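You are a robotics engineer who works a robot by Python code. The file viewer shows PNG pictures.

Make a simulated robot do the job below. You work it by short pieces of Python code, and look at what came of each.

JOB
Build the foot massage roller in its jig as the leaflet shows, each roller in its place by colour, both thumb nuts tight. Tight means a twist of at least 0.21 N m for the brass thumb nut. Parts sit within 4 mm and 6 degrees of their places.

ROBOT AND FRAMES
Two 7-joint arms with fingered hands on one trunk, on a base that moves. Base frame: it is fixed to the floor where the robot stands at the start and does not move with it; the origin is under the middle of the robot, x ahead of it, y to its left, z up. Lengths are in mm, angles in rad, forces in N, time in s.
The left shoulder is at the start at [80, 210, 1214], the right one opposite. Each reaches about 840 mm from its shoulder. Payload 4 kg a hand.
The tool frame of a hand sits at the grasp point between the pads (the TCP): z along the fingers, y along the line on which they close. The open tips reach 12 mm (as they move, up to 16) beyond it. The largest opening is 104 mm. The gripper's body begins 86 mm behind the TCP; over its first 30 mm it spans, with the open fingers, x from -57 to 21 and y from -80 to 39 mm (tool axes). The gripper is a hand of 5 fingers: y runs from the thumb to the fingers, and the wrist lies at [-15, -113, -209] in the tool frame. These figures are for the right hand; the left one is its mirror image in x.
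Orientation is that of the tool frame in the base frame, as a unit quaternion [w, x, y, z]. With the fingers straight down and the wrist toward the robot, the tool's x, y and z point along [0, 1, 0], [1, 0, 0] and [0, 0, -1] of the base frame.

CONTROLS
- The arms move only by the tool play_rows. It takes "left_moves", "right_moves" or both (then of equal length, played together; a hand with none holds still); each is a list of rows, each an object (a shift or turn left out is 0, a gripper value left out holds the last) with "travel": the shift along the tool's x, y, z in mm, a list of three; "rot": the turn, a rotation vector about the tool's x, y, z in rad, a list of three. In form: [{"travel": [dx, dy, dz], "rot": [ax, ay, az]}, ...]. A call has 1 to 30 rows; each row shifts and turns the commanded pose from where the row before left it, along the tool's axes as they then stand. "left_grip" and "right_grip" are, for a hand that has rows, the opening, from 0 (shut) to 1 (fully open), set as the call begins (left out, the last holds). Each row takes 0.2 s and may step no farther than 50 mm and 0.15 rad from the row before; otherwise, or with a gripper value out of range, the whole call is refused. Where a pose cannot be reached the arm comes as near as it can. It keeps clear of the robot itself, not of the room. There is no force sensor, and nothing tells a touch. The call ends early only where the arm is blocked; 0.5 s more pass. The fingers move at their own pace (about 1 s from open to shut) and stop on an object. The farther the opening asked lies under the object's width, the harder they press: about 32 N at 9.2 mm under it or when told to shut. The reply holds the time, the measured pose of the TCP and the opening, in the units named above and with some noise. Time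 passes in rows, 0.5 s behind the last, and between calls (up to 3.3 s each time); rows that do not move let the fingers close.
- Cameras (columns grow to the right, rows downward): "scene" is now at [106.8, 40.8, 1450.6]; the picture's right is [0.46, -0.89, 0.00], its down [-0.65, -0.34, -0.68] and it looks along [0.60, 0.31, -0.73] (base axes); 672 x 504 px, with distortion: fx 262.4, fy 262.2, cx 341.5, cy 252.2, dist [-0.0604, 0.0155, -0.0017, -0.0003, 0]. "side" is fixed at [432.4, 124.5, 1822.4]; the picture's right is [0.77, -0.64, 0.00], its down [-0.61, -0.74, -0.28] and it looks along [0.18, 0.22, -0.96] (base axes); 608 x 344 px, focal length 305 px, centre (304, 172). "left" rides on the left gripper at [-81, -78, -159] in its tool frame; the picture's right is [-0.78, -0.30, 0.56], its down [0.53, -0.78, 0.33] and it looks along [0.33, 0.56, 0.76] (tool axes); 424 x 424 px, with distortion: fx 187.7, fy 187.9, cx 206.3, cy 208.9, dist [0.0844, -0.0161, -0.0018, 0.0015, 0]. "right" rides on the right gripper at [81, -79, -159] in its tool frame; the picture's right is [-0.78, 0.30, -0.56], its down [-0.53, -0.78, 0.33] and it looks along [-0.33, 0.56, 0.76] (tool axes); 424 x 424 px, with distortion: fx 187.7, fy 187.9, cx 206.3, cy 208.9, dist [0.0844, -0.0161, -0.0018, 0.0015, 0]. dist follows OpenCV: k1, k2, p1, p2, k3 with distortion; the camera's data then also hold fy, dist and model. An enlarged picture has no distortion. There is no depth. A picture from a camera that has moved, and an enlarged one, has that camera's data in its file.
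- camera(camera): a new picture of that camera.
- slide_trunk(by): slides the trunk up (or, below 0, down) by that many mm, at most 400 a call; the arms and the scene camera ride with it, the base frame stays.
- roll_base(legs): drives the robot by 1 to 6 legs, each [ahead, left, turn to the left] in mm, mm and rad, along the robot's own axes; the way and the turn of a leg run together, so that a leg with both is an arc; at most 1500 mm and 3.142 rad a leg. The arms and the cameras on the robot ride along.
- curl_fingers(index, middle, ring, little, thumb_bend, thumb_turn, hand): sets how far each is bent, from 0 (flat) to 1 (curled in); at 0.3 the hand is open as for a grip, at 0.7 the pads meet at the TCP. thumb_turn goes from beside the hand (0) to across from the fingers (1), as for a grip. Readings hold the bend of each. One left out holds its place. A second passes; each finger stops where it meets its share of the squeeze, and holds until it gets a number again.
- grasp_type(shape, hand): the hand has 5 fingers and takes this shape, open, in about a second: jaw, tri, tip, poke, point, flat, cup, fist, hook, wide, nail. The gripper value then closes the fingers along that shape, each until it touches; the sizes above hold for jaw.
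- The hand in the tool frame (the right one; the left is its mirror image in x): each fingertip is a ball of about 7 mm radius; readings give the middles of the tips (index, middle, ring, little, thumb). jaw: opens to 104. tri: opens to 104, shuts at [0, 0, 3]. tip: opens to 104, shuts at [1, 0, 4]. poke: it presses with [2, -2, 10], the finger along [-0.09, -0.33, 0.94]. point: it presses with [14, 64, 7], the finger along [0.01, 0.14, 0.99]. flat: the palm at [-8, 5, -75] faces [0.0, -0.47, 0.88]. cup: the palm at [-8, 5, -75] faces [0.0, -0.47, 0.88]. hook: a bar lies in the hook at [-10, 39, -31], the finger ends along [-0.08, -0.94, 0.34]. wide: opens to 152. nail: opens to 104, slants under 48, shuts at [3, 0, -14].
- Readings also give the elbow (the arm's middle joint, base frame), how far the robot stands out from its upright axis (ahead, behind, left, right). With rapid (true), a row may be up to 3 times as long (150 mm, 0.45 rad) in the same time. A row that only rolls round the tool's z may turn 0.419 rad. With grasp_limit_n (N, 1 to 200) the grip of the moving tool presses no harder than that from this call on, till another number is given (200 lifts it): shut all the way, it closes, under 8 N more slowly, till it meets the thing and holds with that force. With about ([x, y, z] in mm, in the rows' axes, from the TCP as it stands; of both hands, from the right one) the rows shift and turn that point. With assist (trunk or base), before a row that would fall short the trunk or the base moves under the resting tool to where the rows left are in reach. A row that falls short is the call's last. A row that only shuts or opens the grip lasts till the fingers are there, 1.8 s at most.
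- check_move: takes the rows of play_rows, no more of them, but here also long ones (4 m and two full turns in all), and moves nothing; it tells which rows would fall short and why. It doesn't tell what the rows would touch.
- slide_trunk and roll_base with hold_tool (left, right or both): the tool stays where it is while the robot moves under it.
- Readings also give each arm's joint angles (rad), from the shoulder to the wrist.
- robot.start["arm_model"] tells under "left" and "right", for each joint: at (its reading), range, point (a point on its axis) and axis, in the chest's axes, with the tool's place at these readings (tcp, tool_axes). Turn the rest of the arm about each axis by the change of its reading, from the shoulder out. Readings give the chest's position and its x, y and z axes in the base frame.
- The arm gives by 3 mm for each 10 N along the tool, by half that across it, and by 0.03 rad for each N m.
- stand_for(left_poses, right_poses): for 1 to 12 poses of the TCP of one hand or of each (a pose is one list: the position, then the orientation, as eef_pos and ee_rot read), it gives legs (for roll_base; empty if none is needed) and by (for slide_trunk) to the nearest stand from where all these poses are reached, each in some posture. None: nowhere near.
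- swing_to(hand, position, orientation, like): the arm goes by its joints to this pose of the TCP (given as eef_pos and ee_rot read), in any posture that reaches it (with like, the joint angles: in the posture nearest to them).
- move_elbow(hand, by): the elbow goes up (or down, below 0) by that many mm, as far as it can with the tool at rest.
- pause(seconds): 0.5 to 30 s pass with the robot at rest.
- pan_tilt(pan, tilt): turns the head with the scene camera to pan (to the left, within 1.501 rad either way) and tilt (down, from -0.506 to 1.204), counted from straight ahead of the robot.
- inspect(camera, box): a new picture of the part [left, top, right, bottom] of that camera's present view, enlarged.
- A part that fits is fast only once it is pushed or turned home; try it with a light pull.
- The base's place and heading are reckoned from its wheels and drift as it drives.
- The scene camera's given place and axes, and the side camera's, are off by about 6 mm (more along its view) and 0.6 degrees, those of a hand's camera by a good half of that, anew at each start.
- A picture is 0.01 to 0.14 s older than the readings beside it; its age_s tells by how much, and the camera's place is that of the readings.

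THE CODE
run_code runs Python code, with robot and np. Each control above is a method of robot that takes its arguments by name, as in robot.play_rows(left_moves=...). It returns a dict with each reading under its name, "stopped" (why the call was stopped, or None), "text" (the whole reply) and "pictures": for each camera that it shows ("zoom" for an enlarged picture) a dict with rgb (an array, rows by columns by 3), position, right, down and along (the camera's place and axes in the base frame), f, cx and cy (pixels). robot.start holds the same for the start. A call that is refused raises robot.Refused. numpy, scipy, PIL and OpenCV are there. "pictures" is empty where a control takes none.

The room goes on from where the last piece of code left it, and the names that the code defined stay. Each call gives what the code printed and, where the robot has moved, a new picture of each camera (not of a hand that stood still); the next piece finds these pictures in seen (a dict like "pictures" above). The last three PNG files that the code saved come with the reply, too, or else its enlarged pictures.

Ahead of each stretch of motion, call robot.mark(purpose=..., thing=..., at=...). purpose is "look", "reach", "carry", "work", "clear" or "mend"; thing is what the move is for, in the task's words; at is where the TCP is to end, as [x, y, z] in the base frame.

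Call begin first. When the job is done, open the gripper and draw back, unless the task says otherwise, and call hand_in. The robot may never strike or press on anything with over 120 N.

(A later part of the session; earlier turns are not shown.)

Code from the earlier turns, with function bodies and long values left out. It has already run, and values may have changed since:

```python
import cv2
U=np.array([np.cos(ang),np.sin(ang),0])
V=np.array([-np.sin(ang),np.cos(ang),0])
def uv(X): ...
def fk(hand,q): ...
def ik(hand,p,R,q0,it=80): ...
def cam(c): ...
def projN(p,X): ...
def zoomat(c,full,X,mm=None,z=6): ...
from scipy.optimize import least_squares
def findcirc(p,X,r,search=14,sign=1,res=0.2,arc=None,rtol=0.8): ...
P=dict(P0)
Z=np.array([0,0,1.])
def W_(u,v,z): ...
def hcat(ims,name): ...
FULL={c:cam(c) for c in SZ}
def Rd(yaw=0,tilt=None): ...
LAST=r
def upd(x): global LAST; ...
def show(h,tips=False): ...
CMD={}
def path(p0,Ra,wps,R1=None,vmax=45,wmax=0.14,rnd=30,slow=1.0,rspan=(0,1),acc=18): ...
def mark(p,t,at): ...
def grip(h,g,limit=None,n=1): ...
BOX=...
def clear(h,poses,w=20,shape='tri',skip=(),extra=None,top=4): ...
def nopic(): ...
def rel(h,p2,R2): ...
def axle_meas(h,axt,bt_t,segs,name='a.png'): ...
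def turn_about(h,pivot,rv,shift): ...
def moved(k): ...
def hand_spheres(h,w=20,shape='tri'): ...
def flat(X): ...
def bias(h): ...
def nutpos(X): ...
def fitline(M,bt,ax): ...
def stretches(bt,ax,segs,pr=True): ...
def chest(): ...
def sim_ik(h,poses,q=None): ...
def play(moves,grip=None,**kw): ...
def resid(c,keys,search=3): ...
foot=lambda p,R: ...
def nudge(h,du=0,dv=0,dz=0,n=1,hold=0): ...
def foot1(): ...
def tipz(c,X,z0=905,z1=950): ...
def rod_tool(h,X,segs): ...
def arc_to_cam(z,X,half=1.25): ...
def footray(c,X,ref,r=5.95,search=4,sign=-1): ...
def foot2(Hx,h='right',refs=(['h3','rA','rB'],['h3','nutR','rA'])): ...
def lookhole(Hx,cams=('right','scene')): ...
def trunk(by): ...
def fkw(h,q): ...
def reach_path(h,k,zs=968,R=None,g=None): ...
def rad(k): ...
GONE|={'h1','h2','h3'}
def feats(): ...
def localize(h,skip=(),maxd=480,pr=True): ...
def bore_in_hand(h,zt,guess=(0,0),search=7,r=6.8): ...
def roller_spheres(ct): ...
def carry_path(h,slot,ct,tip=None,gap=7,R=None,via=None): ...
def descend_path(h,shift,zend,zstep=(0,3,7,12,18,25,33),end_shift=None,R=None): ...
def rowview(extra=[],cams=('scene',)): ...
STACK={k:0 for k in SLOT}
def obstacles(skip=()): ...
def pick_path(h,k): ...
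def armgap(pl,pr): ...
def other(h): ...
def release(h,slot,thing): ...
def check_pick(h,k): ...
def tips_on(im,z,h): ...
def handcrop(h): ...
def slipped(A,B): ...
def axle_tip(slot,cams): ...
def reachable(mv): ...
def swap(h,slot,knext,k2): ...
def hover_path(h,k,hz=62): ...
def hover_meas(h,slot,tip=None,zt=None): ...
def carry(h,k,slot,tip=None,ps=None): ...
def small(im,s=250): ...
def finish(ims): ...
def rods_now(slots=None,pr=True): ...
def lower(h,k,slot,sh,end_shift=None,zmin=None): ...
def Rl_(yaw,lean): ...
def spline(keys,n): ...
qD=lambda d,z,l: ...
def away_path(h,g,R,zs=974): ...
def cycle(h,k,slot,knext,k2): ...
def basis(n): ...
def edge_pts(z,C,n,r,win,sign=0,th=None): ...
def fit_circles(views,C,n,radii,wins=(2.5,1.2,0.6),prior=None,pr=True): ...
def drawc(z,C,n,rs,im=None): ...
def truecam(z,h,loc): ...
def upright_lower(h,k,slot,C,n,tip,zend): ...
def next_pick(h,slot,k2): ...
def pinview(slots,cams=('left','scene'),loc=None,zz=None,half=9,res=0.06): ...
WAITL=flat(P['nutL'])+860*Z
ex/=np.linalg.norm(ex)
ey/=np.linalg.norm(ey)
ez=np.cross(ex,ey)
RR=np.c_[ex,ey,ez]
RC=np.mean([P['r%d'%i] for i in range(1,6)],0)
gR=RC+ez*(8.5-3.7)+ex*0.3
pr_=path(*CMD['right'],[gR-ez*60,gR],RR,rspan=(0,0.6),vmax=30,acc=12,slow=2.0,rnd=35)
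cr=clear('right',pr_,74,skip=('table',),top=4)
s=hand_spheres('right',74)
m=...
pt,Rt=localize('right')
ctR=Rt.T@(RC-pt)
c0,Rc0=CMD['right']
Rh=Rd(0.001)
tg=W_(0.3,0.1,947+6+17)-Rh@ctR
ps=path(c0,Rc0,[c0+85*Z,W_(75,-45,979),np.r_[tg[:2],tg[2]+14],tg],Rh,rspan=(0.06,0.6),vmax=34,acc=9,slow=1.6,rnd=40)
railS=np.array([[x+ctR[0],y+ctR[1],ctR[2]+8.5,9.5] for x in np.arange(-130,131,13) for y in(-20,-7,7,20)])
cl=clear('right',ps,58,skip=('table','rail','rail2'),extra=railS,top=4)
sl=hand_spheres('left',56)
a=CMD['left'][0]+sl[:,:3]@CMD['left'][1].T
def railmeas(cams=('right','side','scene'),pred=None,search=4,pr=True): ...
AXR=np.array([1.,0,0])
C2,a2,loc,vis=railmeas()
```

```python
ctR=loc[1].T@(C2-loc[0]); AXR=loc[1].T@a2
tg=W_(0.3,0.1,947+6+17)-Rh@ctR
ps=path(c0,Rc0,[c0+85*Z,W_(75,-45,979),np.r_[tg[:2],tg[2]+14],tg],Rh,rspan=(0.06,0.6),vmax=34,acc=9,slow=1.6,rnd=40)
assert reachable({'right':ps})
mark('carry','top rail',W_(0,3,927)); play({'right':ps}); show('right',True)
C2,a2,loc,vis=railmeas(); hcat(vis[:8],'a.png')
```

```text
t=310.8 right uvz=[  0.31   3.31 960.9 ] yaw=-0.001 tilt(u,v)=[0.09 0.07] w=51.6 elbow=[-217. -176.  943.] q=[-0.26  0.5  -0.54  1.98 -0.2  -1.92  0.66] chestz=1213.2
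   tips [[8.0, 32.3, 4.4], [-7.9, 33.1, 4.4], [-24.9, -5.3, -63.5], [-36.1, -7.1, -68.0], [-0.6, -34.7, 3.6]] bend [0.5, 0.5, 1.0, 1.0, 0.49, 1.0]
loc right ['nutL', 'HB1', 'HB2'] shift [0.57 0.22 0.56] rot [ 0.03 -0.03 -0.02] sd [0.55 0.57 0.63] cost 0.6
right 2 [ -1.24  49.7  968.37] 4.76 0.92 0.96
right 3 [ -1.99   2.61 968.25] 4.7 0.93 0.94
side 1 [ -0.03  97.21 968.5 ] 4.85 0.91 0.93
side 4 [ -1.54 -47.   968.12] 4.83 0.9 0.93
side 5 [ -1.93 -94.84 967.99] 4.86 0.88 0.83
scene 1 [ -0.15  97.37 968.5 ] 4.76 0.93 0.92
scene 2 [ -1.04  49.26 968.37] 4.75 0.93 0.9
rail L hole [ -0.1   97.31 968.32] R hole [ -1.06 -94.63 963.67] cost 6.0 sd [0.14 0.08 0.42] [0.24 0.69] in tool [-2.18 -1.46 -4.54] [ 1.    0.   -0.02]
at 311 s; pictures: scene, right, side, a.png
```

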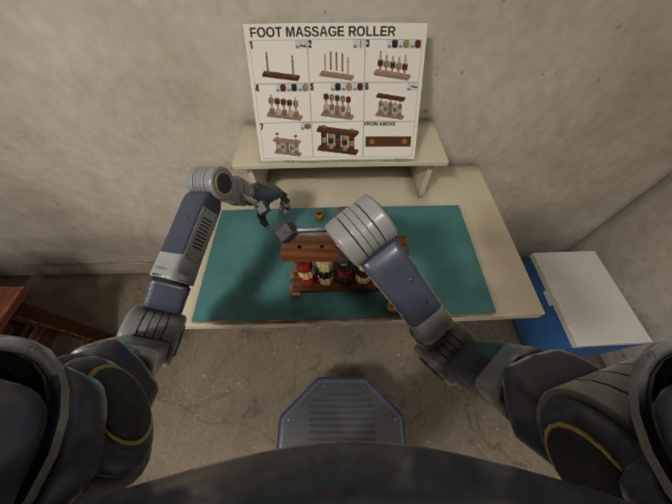

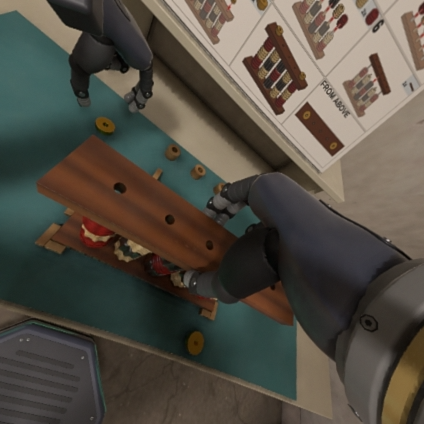

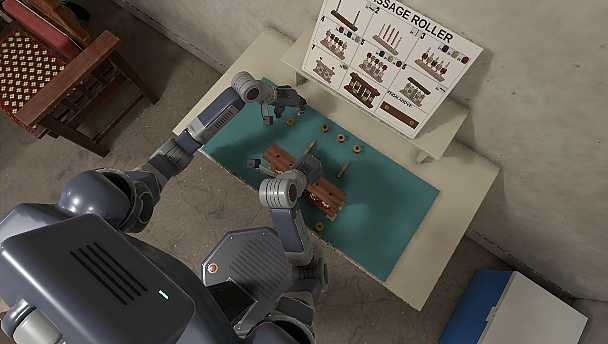

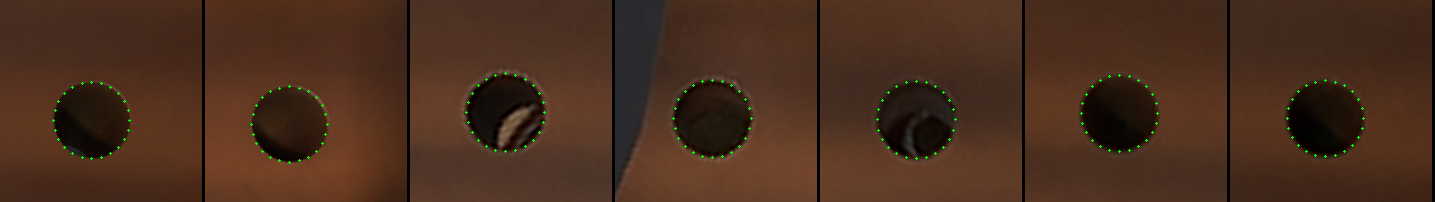

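```python
ctR=loc[1].T@(C2-loc[0]); AXR=loc[1].T@a2
C2,a2,loc,vis=railmeas()
ims=[]
for c,X,mm in (('scene',W_(-10,100,945),45),('side',W_(0,-100,955),45),('right',W_(0,60,955),60),('right',W_(-20,-130,955),40),('left',W_(0,96,945),50)):
    FULL[c]=cam(c); z=zoomat(c,FULL[c],X,mm=mm)
    if z is not None: ims.append(z['rgb'])
hcat(ims[:2],'a.png'); hcat(ims[2:],'b.png')
```

```text
loc right ['nutL', 'HB1', 'HB2'] shift [0.57 0.22 0.56] rot [ 0.04 -0.03 -0.02] sd [0.55 0.57 0.63] cost 0.6
right 2 [ -0.63  49.39 967.16] 4.8 0.9 1.0
right 3 [ -0.86   1.35 966.  ] 4.77 0.91 0.89
side 1 [ -0.01  97.3  968.33] 4.86 0.91 0.94
side 4 [ -0.71 -46.64 964.83] 4.85 0.91 0.99
side 5 [ -1.03 -94.68 963.67] 4.86 0.88 0.79
scene 1 [  0.08  97.3  968.33] 4.75 0.93 0.88
scene 2 [ -0.22  49.36 967.16] 4.75 0.93 0.89
rail L hole [ -0.12  97.28 968.51] R hole [ -0.96 -94.64 963.19] cost 3.6 sd [0.14 0.09 0.42] [0.23 0.68] in tool [-2.2  -1.41 -4.4 ] [ 1.    0.   -0.03]
at 311 s; pictures: a.png, b.png
```

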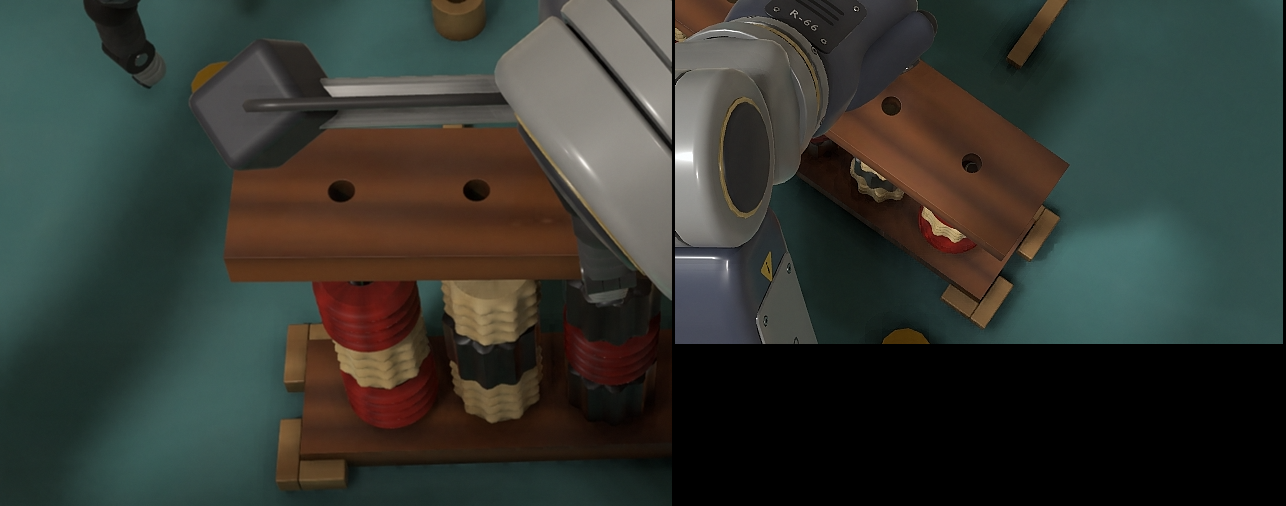

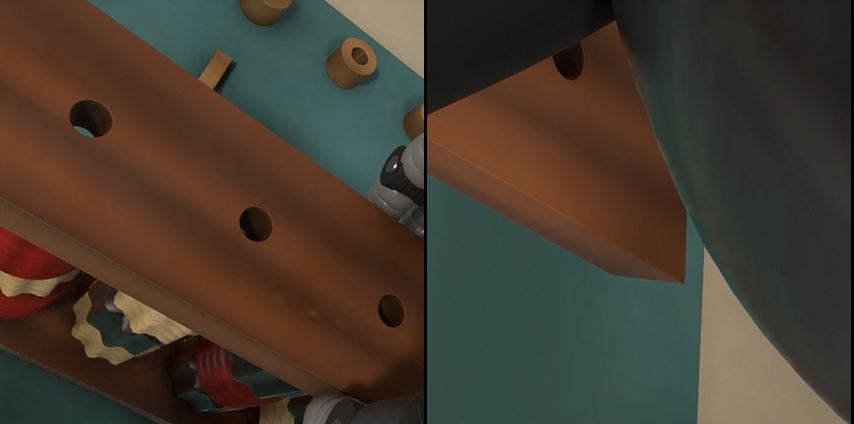

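```python
PL,PR=W_(0.25,96.1,947),W_(0.45,-95.9,947); AXT=(PL-PR)/np.linalg.norm(PL-PR); CTG=(PL+PR)/2
def rail_fix(C,a,gain=1.0,gt=1.0,dz=0):
    rv=np.cross(a,AXT)*gain; return turn_about('right',C,rv,flat(CTG-C)*gt+dz*Z)
a_,b_=rail_fix(C2,a2,1.0,0.8,0.5); p0,R0_=CMD['right']
ps=path(p0,R0_,[a_],b_,wmax=0.012,acc=1,vmax=1); print(len(ps),uv(p0),uv(a_))
mark('carry','top rail',W_(0,2,927)); play({'right':ps}); show('right',True)
C2,a2,loc,vis=railmeas(); ctR=loc[1].T@(C2-loc[0]); AXR=loc[1].T@a2; hcat(vis[:8],'a.png')
```

```text
3 [  0.24   3.06 963.21] [  0.94   2.01 963.66]
t=311.8 right uvz=[  0.08   2.44 961.6 ] yaw=0.007 tilt(u,v)=[-0.14 -1.13] w=51.5 elbow=[-216. -176.  945.] q=[-0.26  0.51 -0.54  1.97 -0.21 -1.93  0.64] chestz=1213.1
   tips [[9.3, 31.8, 5.4], [-7.5, 32.3, 3.9], [-24.8, -5.5, -63.8], [-36.8, -6.1, -68.9], [-0.6, -34.7, 3.6]] bend [0.51, 0.51, 1.0, 1.0, 0.5, 1.0]
loc right ['nutL', 'HB1', 'HB2'] shift [ 0.25 -0.16 -0.77] rot [-0.02  0.03 -0.02] sd [0.55 0.57 0.63] cost 0.6
right 2 [ -0.14  46.66 965.56] 4.88 0.91 0.96
right 3 [ -0.19  -1.63 965.43] 4.81 0.9 0.81
side 1 [ -1.    96.55 965.69] 4.87 0.92 0.97
side 4 [  0.03 -48.54 965.29] 4.84 0.9 0.96
side 5 [  0.3  -96.64 965.16] 4.83 0.88 0.89
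scene 1 [  0.8   96.27 965.69] 4.81 0.93 0.89
scene 2 [  0.68  47.66 965.56] 4.79 0.93 0.89
rail L hole [ -2.09  95.38 970.04] R hole [  0.5  -96.51 964.11] cost 6.0 sd [0.15 0.09 0.43] [0.25 0.72] in tool [-2.95 -1.17 -6.18] [ 1.   -0.01 -0.05]
at 312 s; pictures: scene, side, a.png
```

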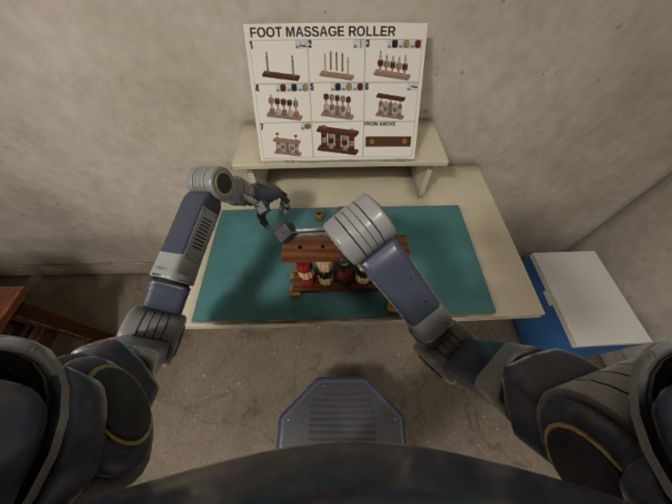

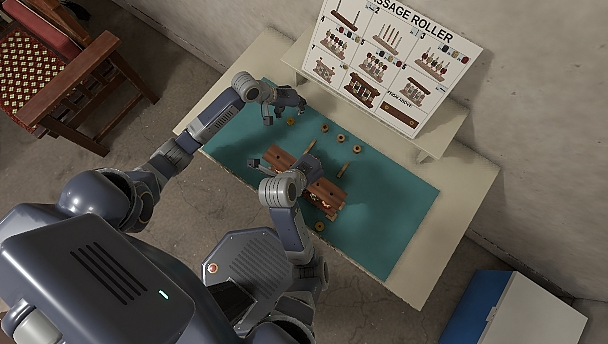

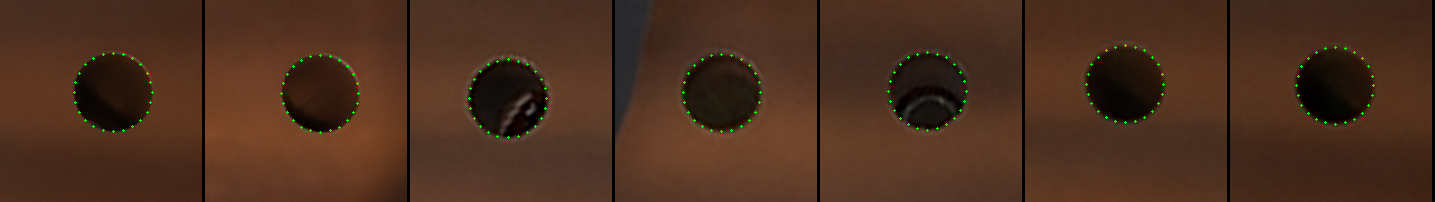

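```python
C2,a2,loc,vis=railmeas(); ctR=loc[1].T@(C2-loc[0]); AXR=loc[1].T@a2
def railviews(C,a,loc):
    vs=[]
    for c,s,mm in (('scene',100,48),('scene',-120,40),('side',-100,48),('side',100,48),('right',110,42),('right',40,42),('right',-125,30)):
        FULL[c]=cam(c); z=zoomat(c,FULL[c],C+a*s,mm=mm)
        if z is None: continue
        vs.append((c,truecam(z,c,loc) if c=='right' else z))
    return vs
def drawrail(z,C,a,roll=0,L=138,Wd=27.5,T=17):
    b=np.cross(a,Z);b/=np.linalg.norm(b);n=np.cross(b,a); b,n=b*np.cos(roll)+n*np.sin(roll),n*np.cos(roll)-b*np.sin(roll); im=z['rgb'].copy()
    for zz,col in((0,(0,255,0)),(-T,(255,255,0))):
        pts=[C+a*s+b*w*Wd+n*zz for s in np.arange(-L,L+.1,6) for w in(-1,1)]+[C+a*s*L+b*w+n*zz for s in(-1,1) for w in np.arange(-Wd,Wd,5)]
        for q in projN(z,np.array(pts)): cv2.circle(im,(int(round(q[0])),int(round(q[1]))),1,col,-1)
    return im
vs=railviews(C2,a2,loc); ims=[drawrail(z,C2,a2) for c,z in vs]
hcat(ims[:2],'a.png'); hcat(ims[2:4],'b.png'); hcat(ims[4:],'c.png')
```

```text
loc right ['nutL', 'HB1', 'HB2'] shift [ 0.26 -0.16 -0.78] rot [-0.02  0.03 -0.02] sd [0.55 0.57 0.63] cost 0.6
right 2 [ -1.65  47.46 968.54] 4.78 0.92 0.92
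right 3 [ -1.    -0.64 967.06] 4.76 0.92 0.82
side 1 [ -1.94  95.38 970.02] 4.85 0.92 0.97
side 4 [ -0.09 -48.64 965.58] 4.86 0.91 0.93
side 5 [  0.55 -96.59 964.1 ] 4.85 0.9 0.96
scene 1 [ -2.1   95.59 970.02] 4.75 0.93 0.83
scene 2 [ -1.29  47.48 968.54] 4.76 0.93 0.88
rail L hole [ -2.12  95.37 970.11] R hole [  0.52 -96.51 964.  ] cost 4.3 sd [0.15 0.09 0.4 ] [0.25 0.7 ] in tool [-2.96 -1.18 -6.17] [ 1.   -0.01 -0.05]
at 312 s; pictures: a.png, b.png, c.png
```

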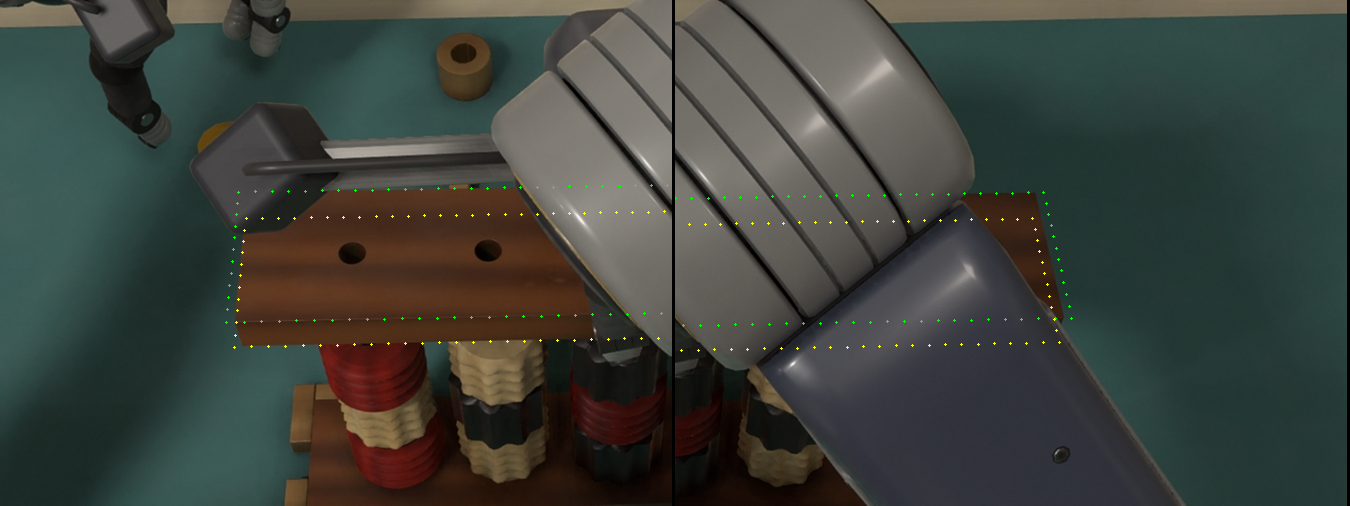

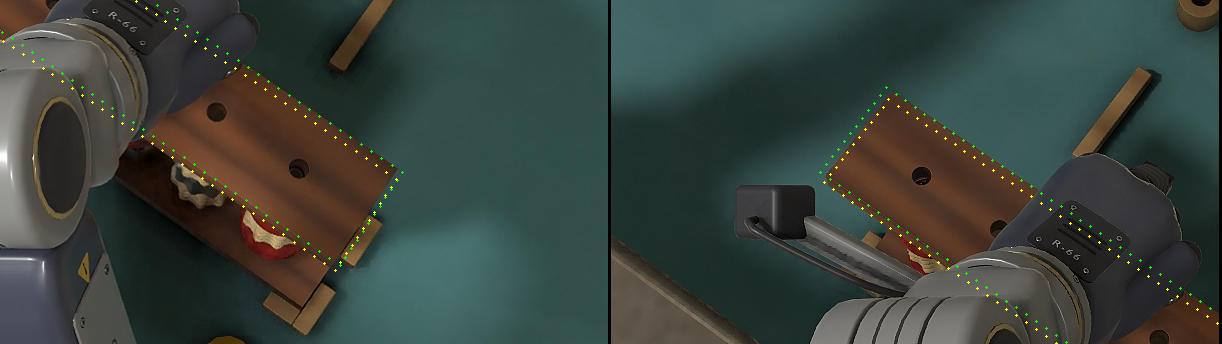

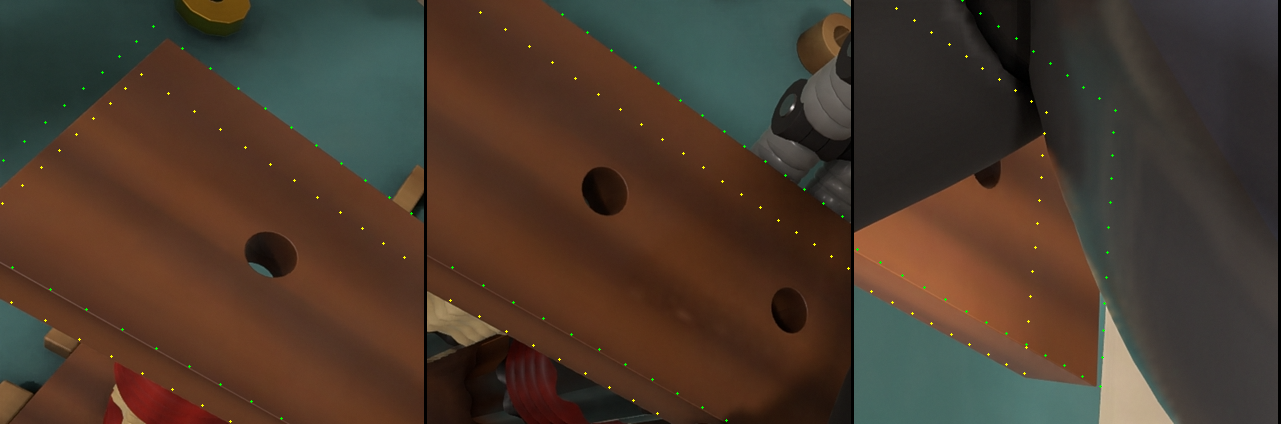

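```python
a_,b_=turn_about('right',PR,-0.0122*Z,-2.5*Z); p0,R0_=CMD['right']
ps=path(p0,R0_,[a_],b_,wmax=0.012,acc=1.2,vmax=1.2); print(len(ps),uv(p0),uv(a_))
mark('work','top rail onto the posts',W_(0,2,927)); play({'right':ps}); show('right',True)
C2,a2,loc,vis=railmeas(); ctR=loc[1].T@(C2-loc[0]); AXR=loc[1].T@a2; hcat(vis[:8],'a.png')
```

```text
3 [  0.94   2.01 963.66] [  2.13   2.   961.16]
t=312.8 right uvz=[  0.63   3.33 959.8 ] yaw=-0.002 tilt(u,v)=[-0.17 -1.28] w=51.6 elbow=[-215. -177.  942.] q=[-0.26  0.5  -0.55  1.96 -0.21 -1.93  0.65] chestz=1213.2
   tips [[9.3, 31.8, 5.4], [-8.7, 32.3, 3.7], [-24.8, -5.5, -63.8], [-36.8, -6.1, -68.9], [-0.6, -34.7, 3.6]] bend [0.51, 0.5, 1.0, 1.0, 0.49, 1.0]
loc right ['nutL', 'HB1', 'HB2'] shift [-1.48 -0.02  0.08] rot [ 0.01  0.06 -0.02] sd [0.55 0.57 0.63] cost 1.7
right 2 [ -1.03  48.4  967.55] 4.73 0.92 0.85
right 3 [ -1.6    1.49 966.12] 4.66 0.92 0.62
side 1 [ -0.4   95.8  968.97] 4.86 0.91 0.83
side 4 [ -1.09 -48.34 964.7 ] 4.82 0.93 0.94
side 5 [ -1.29 -96.15 963.27] 4.86 0.86 0.83
scene 1 [ -0.44  95.96 968.97] 4.75 0.92 0.62
scene 2 [ -1.12  47.83 967.55] 4.75 0.93 0.74
rail L hole [ -0.35  95.88 968.79] R hole [ -0.27 -95.85 958.6 ] cost 3.6 sd [0.13 0.08 0.36] [0.22 0.66] in tool [-3.37  0.53 -3.74] [ 1.   -0.   -0.07]
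at 313 s; pictures: scene, side, a.png
```

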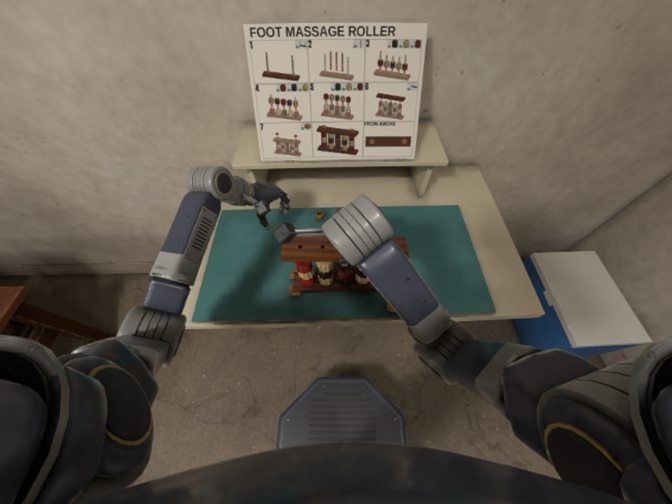

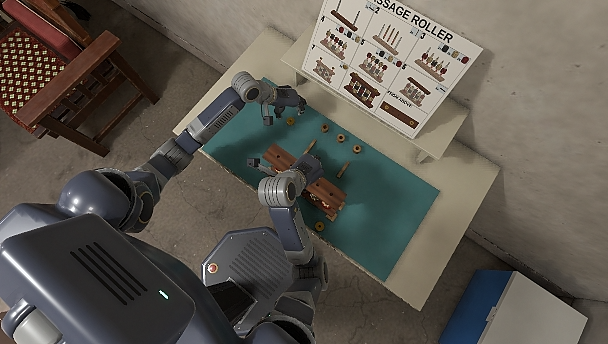

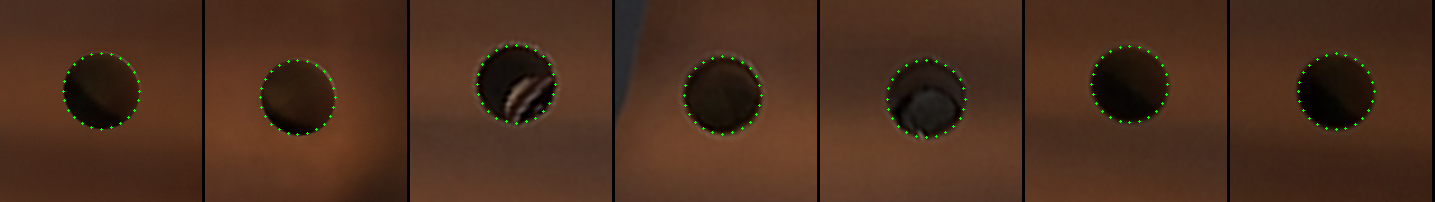

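```python
piv=C2-96*a2-10*Z
a_,b_=turn_about('right',piv,np.cross(a2,AXT)*0.8,-6*Z-0.4*U); p0,R0_=CMD['right']
ps=path(p0,R0_,[a_],b_,wmax=0.025,acc=4,vmax=4); print(len(ps),uv(p0),uv(a_))
play({'right':ps}); show('right',True)
C2,a2,loc,vis=railmeas(); ctR=loc[1].T@(C2-loc[0]); AXR=loc[1].T@a2; hcat(vis[:8],'a.png')
```

```text
3 [  2.13   2.   961.16] [  1.68   2.45 950.99]
t=313.9 right uvz=[  0.94   2.93 948.  ] yaw=-0.001 tilt(u,v)=[-0.   -3.76] w=51.2 elbow=[-222. -176.  941.] q=[-0.27  0.49 -0.57  1.94 -0.26 -1.92  0.65] chestz=1213.2
   tips [[9.3, 31.8, 5.4], [-8.7, 32.3, 3.7], [-24.8, -5.5, -63.8], [-36.8, -6.1, -68.9], [-0.6, -34.7, 3.6]] bend [0.5, 0.51, 1.0, 1.0, 0.49, 1.0]
loc right ['nutL', 'nutR', 'HB1', 'HB2'] shift [-0.96 -0.96  0.96] rot [-0.02  0.   -0.06] sd [0.31 0.5  0.29] cost 2.0
right 1 [ -0.11  95.96 953.78] 4.83 0.86 0.99
right 2 [ -0.08  47.89 953.35] 4.81 0.91 1.0
right 3 [ -0.07  -0.38 952.91] 4.82 0.9 1.0
side 1 [  0.13  96.03 953.78] 4.82 0.9 0.92
side 4 [ -0.14 -47.91 952.48] 4.81 0.91 0.93
side 5 [ -0.25 -95.89 952.04] 4.91 0.88 0.86
scene 1 [  0.09  96.02 953.78] 4.77 0.91 0.99
scene 2 [  0.24  48.12 953.35] 4.72 0.76 0.64
rail L hole [  0.    96.01 953.84] R hole [ -0.5  -95.99 953.14] cost 2.5 sd [0.13 0.08 0.33] [0.21 0.58] in tool [-2.26 -0.22 -4.39] [ 1.   -0.   -0.07]
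at 314 s; pictures: scene, right, side, a.png
```

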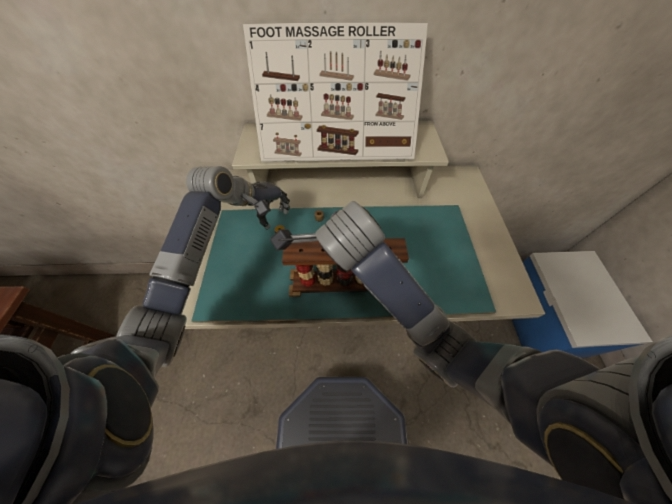

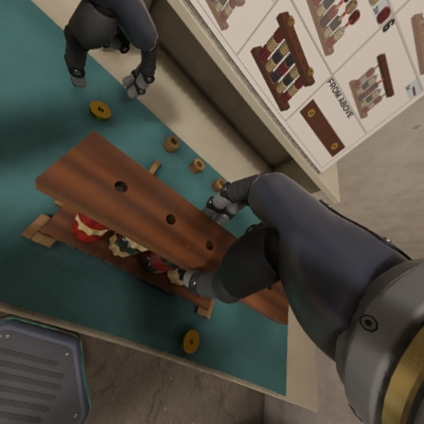

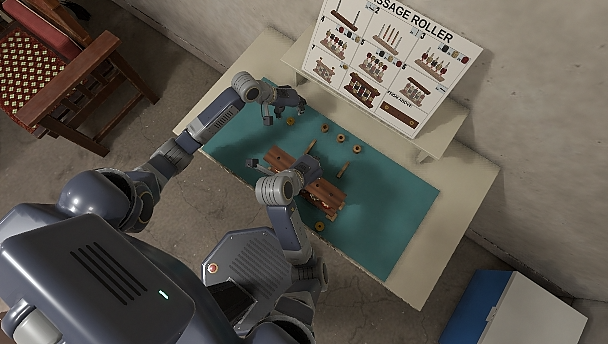

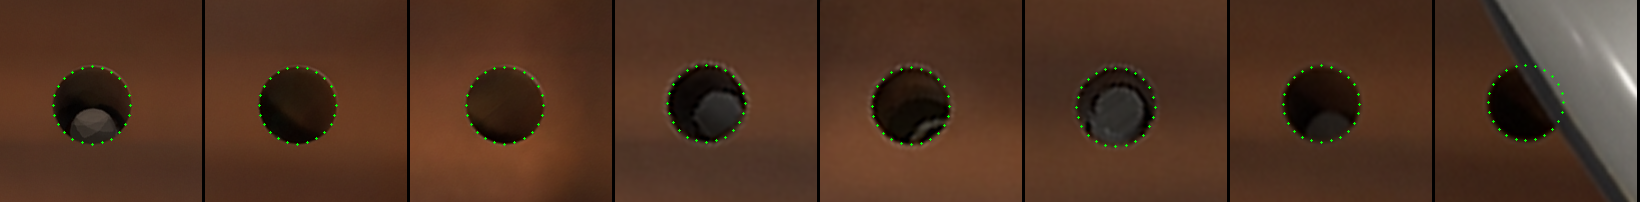

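```python
a_,b_=CMD['right']
ps=[(a_-d*Z-0.3*U,b_) for d in (3,7,11,15,18,20,21.5)]
play({'right':ps}); show('right',True)
C2,a2,loc,vis=railmeas(pred=(W_(0,0,934),V)); hcat(vis[:8],'a.png')
```

```text
t=315.6 right uvz=[  0.55   3.04 929.  ] yaw=-0.001 tilt(u,v)=[-0.   -3.76] w=51.3 elbow=[-235. -180.  935.] q=[-0.25  0.43 -0.58  1.92 -0.28 -1.85  0.66] chestz=1213.2
   tips [[9.3, 31.8, 5.4], [-7.7, 32.0, 3.8], [-24.8, -5.5, -63.8], [-36.8, -6.1, -68.9], [-0.6, -34.7, 3.6]] bend [0.5, 0.51, 1.0, 1.0, 0.5, 1.0]
loc right ['nutL', 'nutR', 'HB1', 'HB2', 'HB3'] shift [-0.29 -1.34  0.24] rot [-0.01  0.01 -0.1 ] sd [0.26 0.46 0.28] cost 1.9
right 2 [ -0.71  47.77 934.  ] 4.78 0.92 0.99
right 3 [ -0.73  -0.12 934.  ] 4.8 0.78 0.88
side 4 [ -0.29 -48.24 934.  ] 4.81 0.9 0.88
rail L hole [ -1.1   95.79 934.35] R hole [  0.02 -96.21 933.36] cost 0.5 sd [0.25 0.16 0.4 ] [0.62 1.5 ] in tool [-2.21 -0.79 -4.48] [ 1.   -0.01 -0.07]
at 316 s; pictures: scene, right, side, a.png
```

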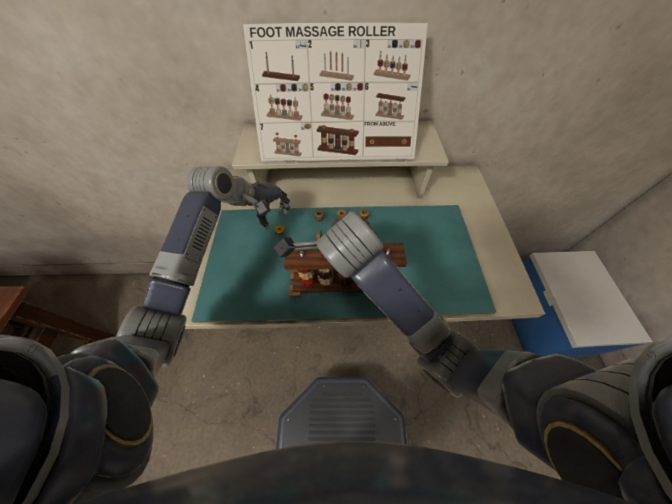

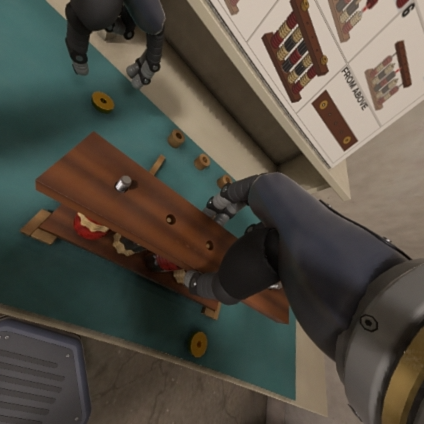

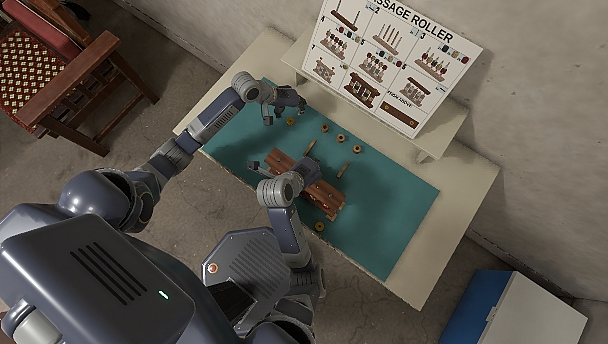

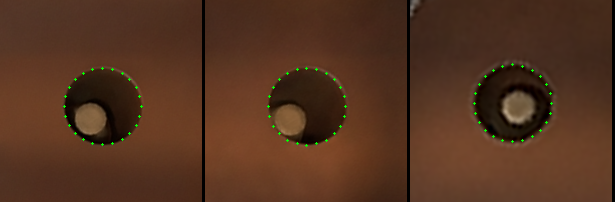

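```python
BOX.pop('rail',None);BOX.pop('rail2',None)
BOX['toprail']=(-28.5,28,-136,136,917,934.5); BOX['jigR']=(-42,42,-150,-110,790,803); BOX['jigL']=(-42,42,110,150,790,803)
for y in np.arange(-0.4,2.9,0.3):
    g=flat(P['nutR'])+804*Z
    print(round(y,1),clear('right',[(g+d*Z,Rd(y)) for d in(0,30,60,90,130)],46,skip=('table','nutR'),top=2))
def ikrange(h,v,dz,z=948):
    c,Rc=chest(); c=c+dz*Z; res={}
    y0=-1.0 if h=='left' else 1.0
    q0,_=ik(h,Rc.T@(W_(0,v,z)-c),Rc.T@Rd(y0),[0.75,0.59,-0.99,2.,0.87,-1.63,-0.3] if h=='left' else [0.29,0.46,-0.5,1.92,0.75,-1.88,-0.65])
    for sg in(1,-1):
        q=q0
        for y in y0+sg*np.arange(0,2.81,0.2):
            q,ok=ik(h,Rc.T@(W_(0,v,z)-c),Rc.T@Rd(y),q); res[round(y,1)]=(round(q[5],2),ok,uv(c+Rc@fk(h,q)[2][3]).round())
    return res
for dz in(0,80,160):
    for h,v in(('left',96),('right',-96)):
        r=ikrange(h,v,dz); print(dz,h,[(k,r[k][0],int(r[k][2][1]),int(r[k][2][2])) for k in sorted(r)[::2] if r[k][1]])
nopic()
```

```text
-0.4 [('toprail', (-5.7, 3, [9.0, 45.0, -39.0])), ('jigR', (-2.8, 0, [9.0, 30.0, 3.0]))]
-0.1 [('toprail', (-6.5, 3, [9.0, 45.0, -39.0])), ('jigR', (-2.4, 0, [9.0, 30.0, 3.0]))]
0.2 [('toprail', (-6.7, 3, [-9.0, 45.0, -39.0])), ('jigR', (-2.8, 0, [-9.0, 30.0, 3.0]))]
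0.5 [('toprail', (-4.6, 3, [-9.0, 45.0, -39.0])), ('jigR', (-2.3, 0, [-9.0, 30.0, 3.0]))]
0.8 [('toprail', (-5.9, 1, [-31.0, 8.0, -100.0])), ('jigR', (3.5, 0, [-9.0, 30.0, 3.0]))]
1.1 [('toprail', (-9.4, 1, [-31.0, 8.0, -100.0])), ('st_postR', (7.2, 0, [-31.0, 8.0, -100.0]))]
1.4 [('toprail', (-10.0, 1, [-31.0, 8.0, -100.0])), ('st_postR', (2.1, 0, [-31.0, 8.0, -100.0]))]
1.7 [('toprail', (-11.8, 0, [-30.0, -24.0, -118.0])), ('st_postR', (1.3, 0, [-31.0, 8.0, -100.0]))]
2.0 [('toprail', (-16.4, 0, [-30.0, -24.0, -118.0])), ('st_postR', (3.5, 0, [-30.0, -24.0, -118.0]))]
2.3 [('toprail', (-19.4, 0, [-15.0, -55.0, -131.0])), ('st_postR', (-3.5, 0, [-30.0, -24.0, -118.0]))]
2.6 [('toprail', (-32.5, 0, [-15.0, -55.0, -131.0])), ('st_postR', (-5.1, 0, [-30.0, -24.0, -118.0]))]
0 left [(np.float64(-3.8), np.float64(-1.96), 285, 1216), (np.float64(-3.4), np.float64(-1.94), 310, 1189), (np.float64(-3.0), np.float64(-1.95), 337, 1133), (np.float64(-2.6), np.float64(-1.95), 346, 1071), (np.float64(-2.2), np.float64(-1.89), 350, 1029), (np.float64(-1.8), np.float64(-1.76), 359, 1003), (np.float64(-1.4), np.float64(-1.67), 355, 979), (np.float64(-1.0), np.float64(-1.63), 340, 958), (np.float64(-0.6), np.float64(-1.65), 322, 946), (np.float64(-0.2), np.float64(-1.77), 306, 943), (np.float64(0.2), np.float64(-1.98), 286, 949), (np.float64(0.6), np.float64(-1.98), 147, 929), (np.float64(1.0), np.float64(-1.96), 71, 957), (np.float64(1.4), np.float64(-1.95), 13, 1002), (np.float64(1.8), np.float64(-1.95), -30, 1061)]
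0 right [(np.float64(-1.8), np.float64(-1.95), 44, 1049), (np.float64(-1.4), np.float64(-1.95), -1, 993), (np.float64(-1.0), np.float64(-1.96), -62, 951), (np.float64(-0.6), np.float64(-1.98), -144, 927), (np.float64(-0.2), np.float64(-1.9), -213, 925), (np.float64(0.2), np.float64(-1.77), -222, 922), (np.float64(0.6), np.float64(-1.76), -231, 925), (np.float64(1.0), np.float64(-1.83), -245, 934), (np.float64(1.4), np.float64(-1.93), -258, 948), (np.float64(1.8), np.float64(-1.98), -287, 975), (np.float64(2.2), np.float64(-1.98), -320, 1021), (np.float64(2.6), np.float64(-1.98), -333, 1078), (np.float64(3.0), np.float64(-1.97), -324, 1139), (np.float64(3.4), np.float64(-1.96), -299, 1192), (np.float64(3.8), np.float64(-1.98), -277, 1217)]
80 left [(np.float64(-3.8), np.float64(-1.97), 281, 1212), (np.float64(-3.4), np.float64(-1.98), 299, 1180), (np.float64(-3.0), np.float64(-1.94), 320, 1148), (np.float64(-2.6), np.float64(-1.89), 334, 1110), (np.float64(-2.2), np.float64(-1.76), 350, 1085), (np.float64(-1.8), np.float64(-1.63), 354, 1057), (np.float64(-1.4), np.float64(-1.54), 340, 1030), (np.float64(-1.0), np.float64(-1.48), 307, 1008), (np.float64(-0.6), np.float64(-1.44), 267, 996), (np.float64(-0.2), np.float64(-1.45), 251, 994), (np.float64(0.2), np.float64(-1.65), 270, 999), (np.float64(0.6), np.float64(-1.93), 267, 1010), (np.float64(1.0), np.float64(-1.93), 143, 1006), (np.float64(1.4), np.float64(-1.96), 73, 1035), (np.float64(1.8), np.float64(-1.95), 12, 1086)]
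80 right [(np.float64(-1.8), np.float64(-1.98), -9, 1069), (np.float64(-1.4), np.float64(-1.94), -57, 1031), (np.float64(-1.0), np.float64(-1.97), -158, 1001), (np.float64(-0.6), np.float64(-1.81), -212, 997), (np.float64(-0.2), np.float64(-1.56), -211, 993), (np.float64(0.2), np.float64(-1.44), -206, 993), (np.float64(0.6), np.float64(-1.49), -211, 993), (np.float64(1.0), np.float64(-1.62), -226, 997), (np.float64(1.4), np.float64(-1.77), -245, 1008), (np.float64(1.8), np.float64(-1.9), -260, 1025), (np.float64(2.2), np.float64(-1.96), -287, 1056), (np.float64(2.6), np.float64(-1.95), -310, 1105), (np.float64(3.0), np.float64(-1.95), -308, 1157), (np.float64(3.4), np.float64(-1.98), -288, 1188), (np.float64(3.8), np.float64(-1.97), -272, 1217)]
160 left [(np.float64(-3.8), np.float64(-1.94), 263, 1221), (np.float64(-3.4), np.float64(-1.91), 278, 1210), (np.float64(-3.0), np.float64(-1.84), 301, 1194), (np.float64(-2.6), np.float64(-1.74), 326, 1174), (np.float64(-2.2), np.float64(-1.61), 343, 1149), (np.float64(-1.8), np.float64(-1.48), 346, 1122), (np.float64(-1.4), np.float64(-1.38), 323, 1095), (np.float64(-1.0), np.float64(-1.32), 263, 1075), (np.float64(-0.6), np.float64(-1.22), 174, 1080), (np.float64(-0.2), np.float64(-1.06), 108, 1105), (np.float64(0.2), np.float64(-0.91), 42, 1147), (np.float64(0.6), np.float64(-0.84), -11, 1195), (np.float64(1.0), np.float64(-1.0), -31, 1216), (np.float64(1.4), np.float64(-1.24), -40, 1228)]
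160 right [(np.float64(-1.8), np.float64(-1.94), -58, 1115), (np.float64(-1.4), np.float64(-1.97), -150, 1084), (np.float64(-1.0), np.float64(-1.85), -218, 1081), (np.float64(-0.6), np.float64(-1.54), -215, 1073), (np.float64(-0.2), np.float64(-1.24), -197, 1075), (np.float64(0.2), np.float64(-1.13), -189, 1076), (np.float64(0.6), np.float64(-1.22), -194, 1074), (np.float64(1.0), np.float64(-1.41), -211, 1073), (np.float64(1.4), np.float64(-1.59), -233, 1079), (np.float64(1.8), np.float64(-1.74), -251, 1093), (np.float64(2.2), np.float64(-1.86), -259, 1113), (np.float64(2.6), np.float64(-1.97), -256, 1134), (np.float64(3.0), np.float64(-1.96), -268, 1172), (np.float64(3.4), np.float64(-1.98), -259, 1196), (np.float64(3.8), np.float64(-1.98), -252, 1213)]
at 316 s; pictures: a.png
```

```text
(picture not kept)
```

```python
g=flat(P['nutR'])+804*Z
for y in np.arange(-1.8,-0.5,0.15):
    print(round(y,2),clear('right',[(g+d*Z,Rd(y)) for d in(0,15,30,45,60,75,90,110,130)],46,skip=('table','nutR'),top=3), sim_ik('right',[(g,Rd(y))])[0])
nopic()
```

```text
-1.8 [('toprail', (11.5, 0, [86.0, -87.0, -170.0])), ('a3', (19.7, 0, [86.0, -87.0, -170.0])), ('postR', (23.1, 0, [86.0, -87.0, -170.0]))] (array([-1.57,  0.56,  1.34,  1.59, -1.18, -1.91,  1.8 ]), True, array([-359.5 ,  -40.04,  956.97]))
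-1.65 [('toprail', (11.5, 0, [86.0, -87.0, -170.0])), ('a3', (16.6, 0, [86.0, -87.0, -170.0])), ('jigR', (21.8, 0, [9.0, 30.0, 3.0]))] (array([-1.67,  0.52,  1.38,  1.64, -1.16, -1.86,  1.7 ]), True, array([-373.62,  -52.5 ,  950.95]))
-1.5 [('toprail', (11.5, 0, [86.0, -87.0, -170.0])), ('jigR', (17.3, 0, [9.0, 30.0, 3.0])), ('a3', (18.0, 0, [86.0, -87.0, -170.0]))] (array([-1.32,  0.19,  0.8 ,  1.65, -0.76, -1.91,  1.75]), False, array([-345.97, -149.86,  916.1 ]))
-1.35 [('toprail', (11.5, 0, [86.0, -87.0, -170.0])), ('jigR', (12.5, 0, [9.0, 35.0, -5.0])), ('a2', (17.0, 0, [86.0, -87.0, -170.0]))] (array([-1.61,  0.17,  1.01,  1.75, -0.82, -1.97,  1.67]), True, array([-361.98, -155.54,  915.78]))
-1.2 [('jigR', (8.2, 0, [9.0, 35.0, -5.0])), ('toprail', (11.5, 0, [86.0, -87.0, -170.0])), ('a2', (21.0, 0, [86.0, -87.0, -170.0]))] (array([-0.71,  0.05, -0.02,  1.8 , -0.67, -1.99,  1.66]), True, array([-349.17, -200.79,  912.47]))
-1.05 [('jigR', (4.4, 0, [9.0, 35.0, -5.0])), ('toprail', (13.7, 4, [9.0, 39.0, -61.0])), ('base', (17.8, 0, [9.0, 35.0, -5.0]))] (array([-0.19, -0.01, -0.54,  1.85, -0.68, -1.89,  1.54]), True, array([-364.  , -210.08,  913.34]))
-0.9 [('jigR', (1.5, 0, [9.0, 35.0, -5.0])), ('toprail', (8.1, 4, [9.0, 39.0, -61.0])), ('base', (13.3, 0, [9.0, 39.0, -12.0]))] (array([-0.15, -0.08, -0.55,  1.91, -0.71, -1.77,  1.4 ]), True, array([-385.42, -212.03,  915.62]))
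-0.75 [('jigR', (-0.5, 0, [9.0, 35.0, -5.0])), ('toprail', (1.6, 5, [9.0, 46.0, -48.0])), ('base', (9.6, 0, [9.0, 39.0, -12.0]))] (array([-0.11, -0.16, -0.55,  1.96, -0.71, -1.64,  1.25]), True, array([-407.66, -211.95,  919.55]))
-0.6 [('toprail', (-4.1, 5, [9.0, 46.0, -48.0])), ('jigR', (-1.5, 0, [9.0, 30.0, 3.0])), ('base', (7.4, 0, [9.0, 39.0, -12.0]))] (array([-0.06, -0.23, -0.53,  2.  , -0.7 , -1.5 ,  1.08]), True, array([-428.99, -209.66,  924.87]))
at 316 s; pictures: a.png
```

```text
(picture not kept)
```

```python
c,Rc=chest(); c=c+90*Z
for h,X,y,q in(('right',flat(P['nutR'])+804*Z,-1.2,[-0.2,0.1,-0.5,1.6,-0.7,-1.6,1.5]),('left',flat(P['nutL'])+804*Z,-0.6,LAST['left_joint angles'])):
    q,ok=ik(h,Rc.T@(X-c),Rc.T@Rd(y),q); print(h,ok,q.round(2),uv(c+Rc@fk(h,q)[2][3]).round()); assert ok
mark('clear','top rail',CMD['right'][0]+90*Z); grip('right',0.66)
x=upd(robot.slide_trunk(by=90,hold_tool='left')); print(x['stopped'])
CMD['right']=(CMD['right'][0]+90*Z,CMD['right'][1]); show('right');show('left'); print(bias('right'),bias('left'))
FULL['scene']=cam('scene'); FULL['right']=cam('right')
hcat([zoomat('scene',FULL['scene'],W_(0,0,880),mm=105)['rgb'],zoomat('right',FULL['right'],W_(0,0,920),mm=140)['rgb']],'a.png')
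```

```text
right True [-0.23 -0.01 -0.5   1.55 -0.62 -1.74  1.85] [-364. -210. 1003.]
left True [ 0.57  0.6  -0.87  0.96  0.82 -0.83 -0.62] [-205.  318. 1048.]
None
t=319.1 right uvz=[  -0.01    2.88 1017.9 ] yaw=-0.001 tilt(u,v)=[-0.   -3.76] w=70.6 elbow=[-235. -185. 1021.] q=[-0.24  0.43 -0.6   1.92 -0.27 -1.85  0.67] chestz=1301.4
t=319.1 left uvz=[174.38 188.73 858.2 ] yaw=-0.607 tilt(u,v)=[0. 0.] w=54.2 elbow=[-208.  327. 1049.] q=[ 0.62  0.62 -0.87  1.15  0.76 -0.99 -0.51] chestz=1301.4
[ 1.45 -0.06  1.59] [-0.12 -0.43  1.8 ]
at 319 s; pictures: scene, right, side, a.png
```

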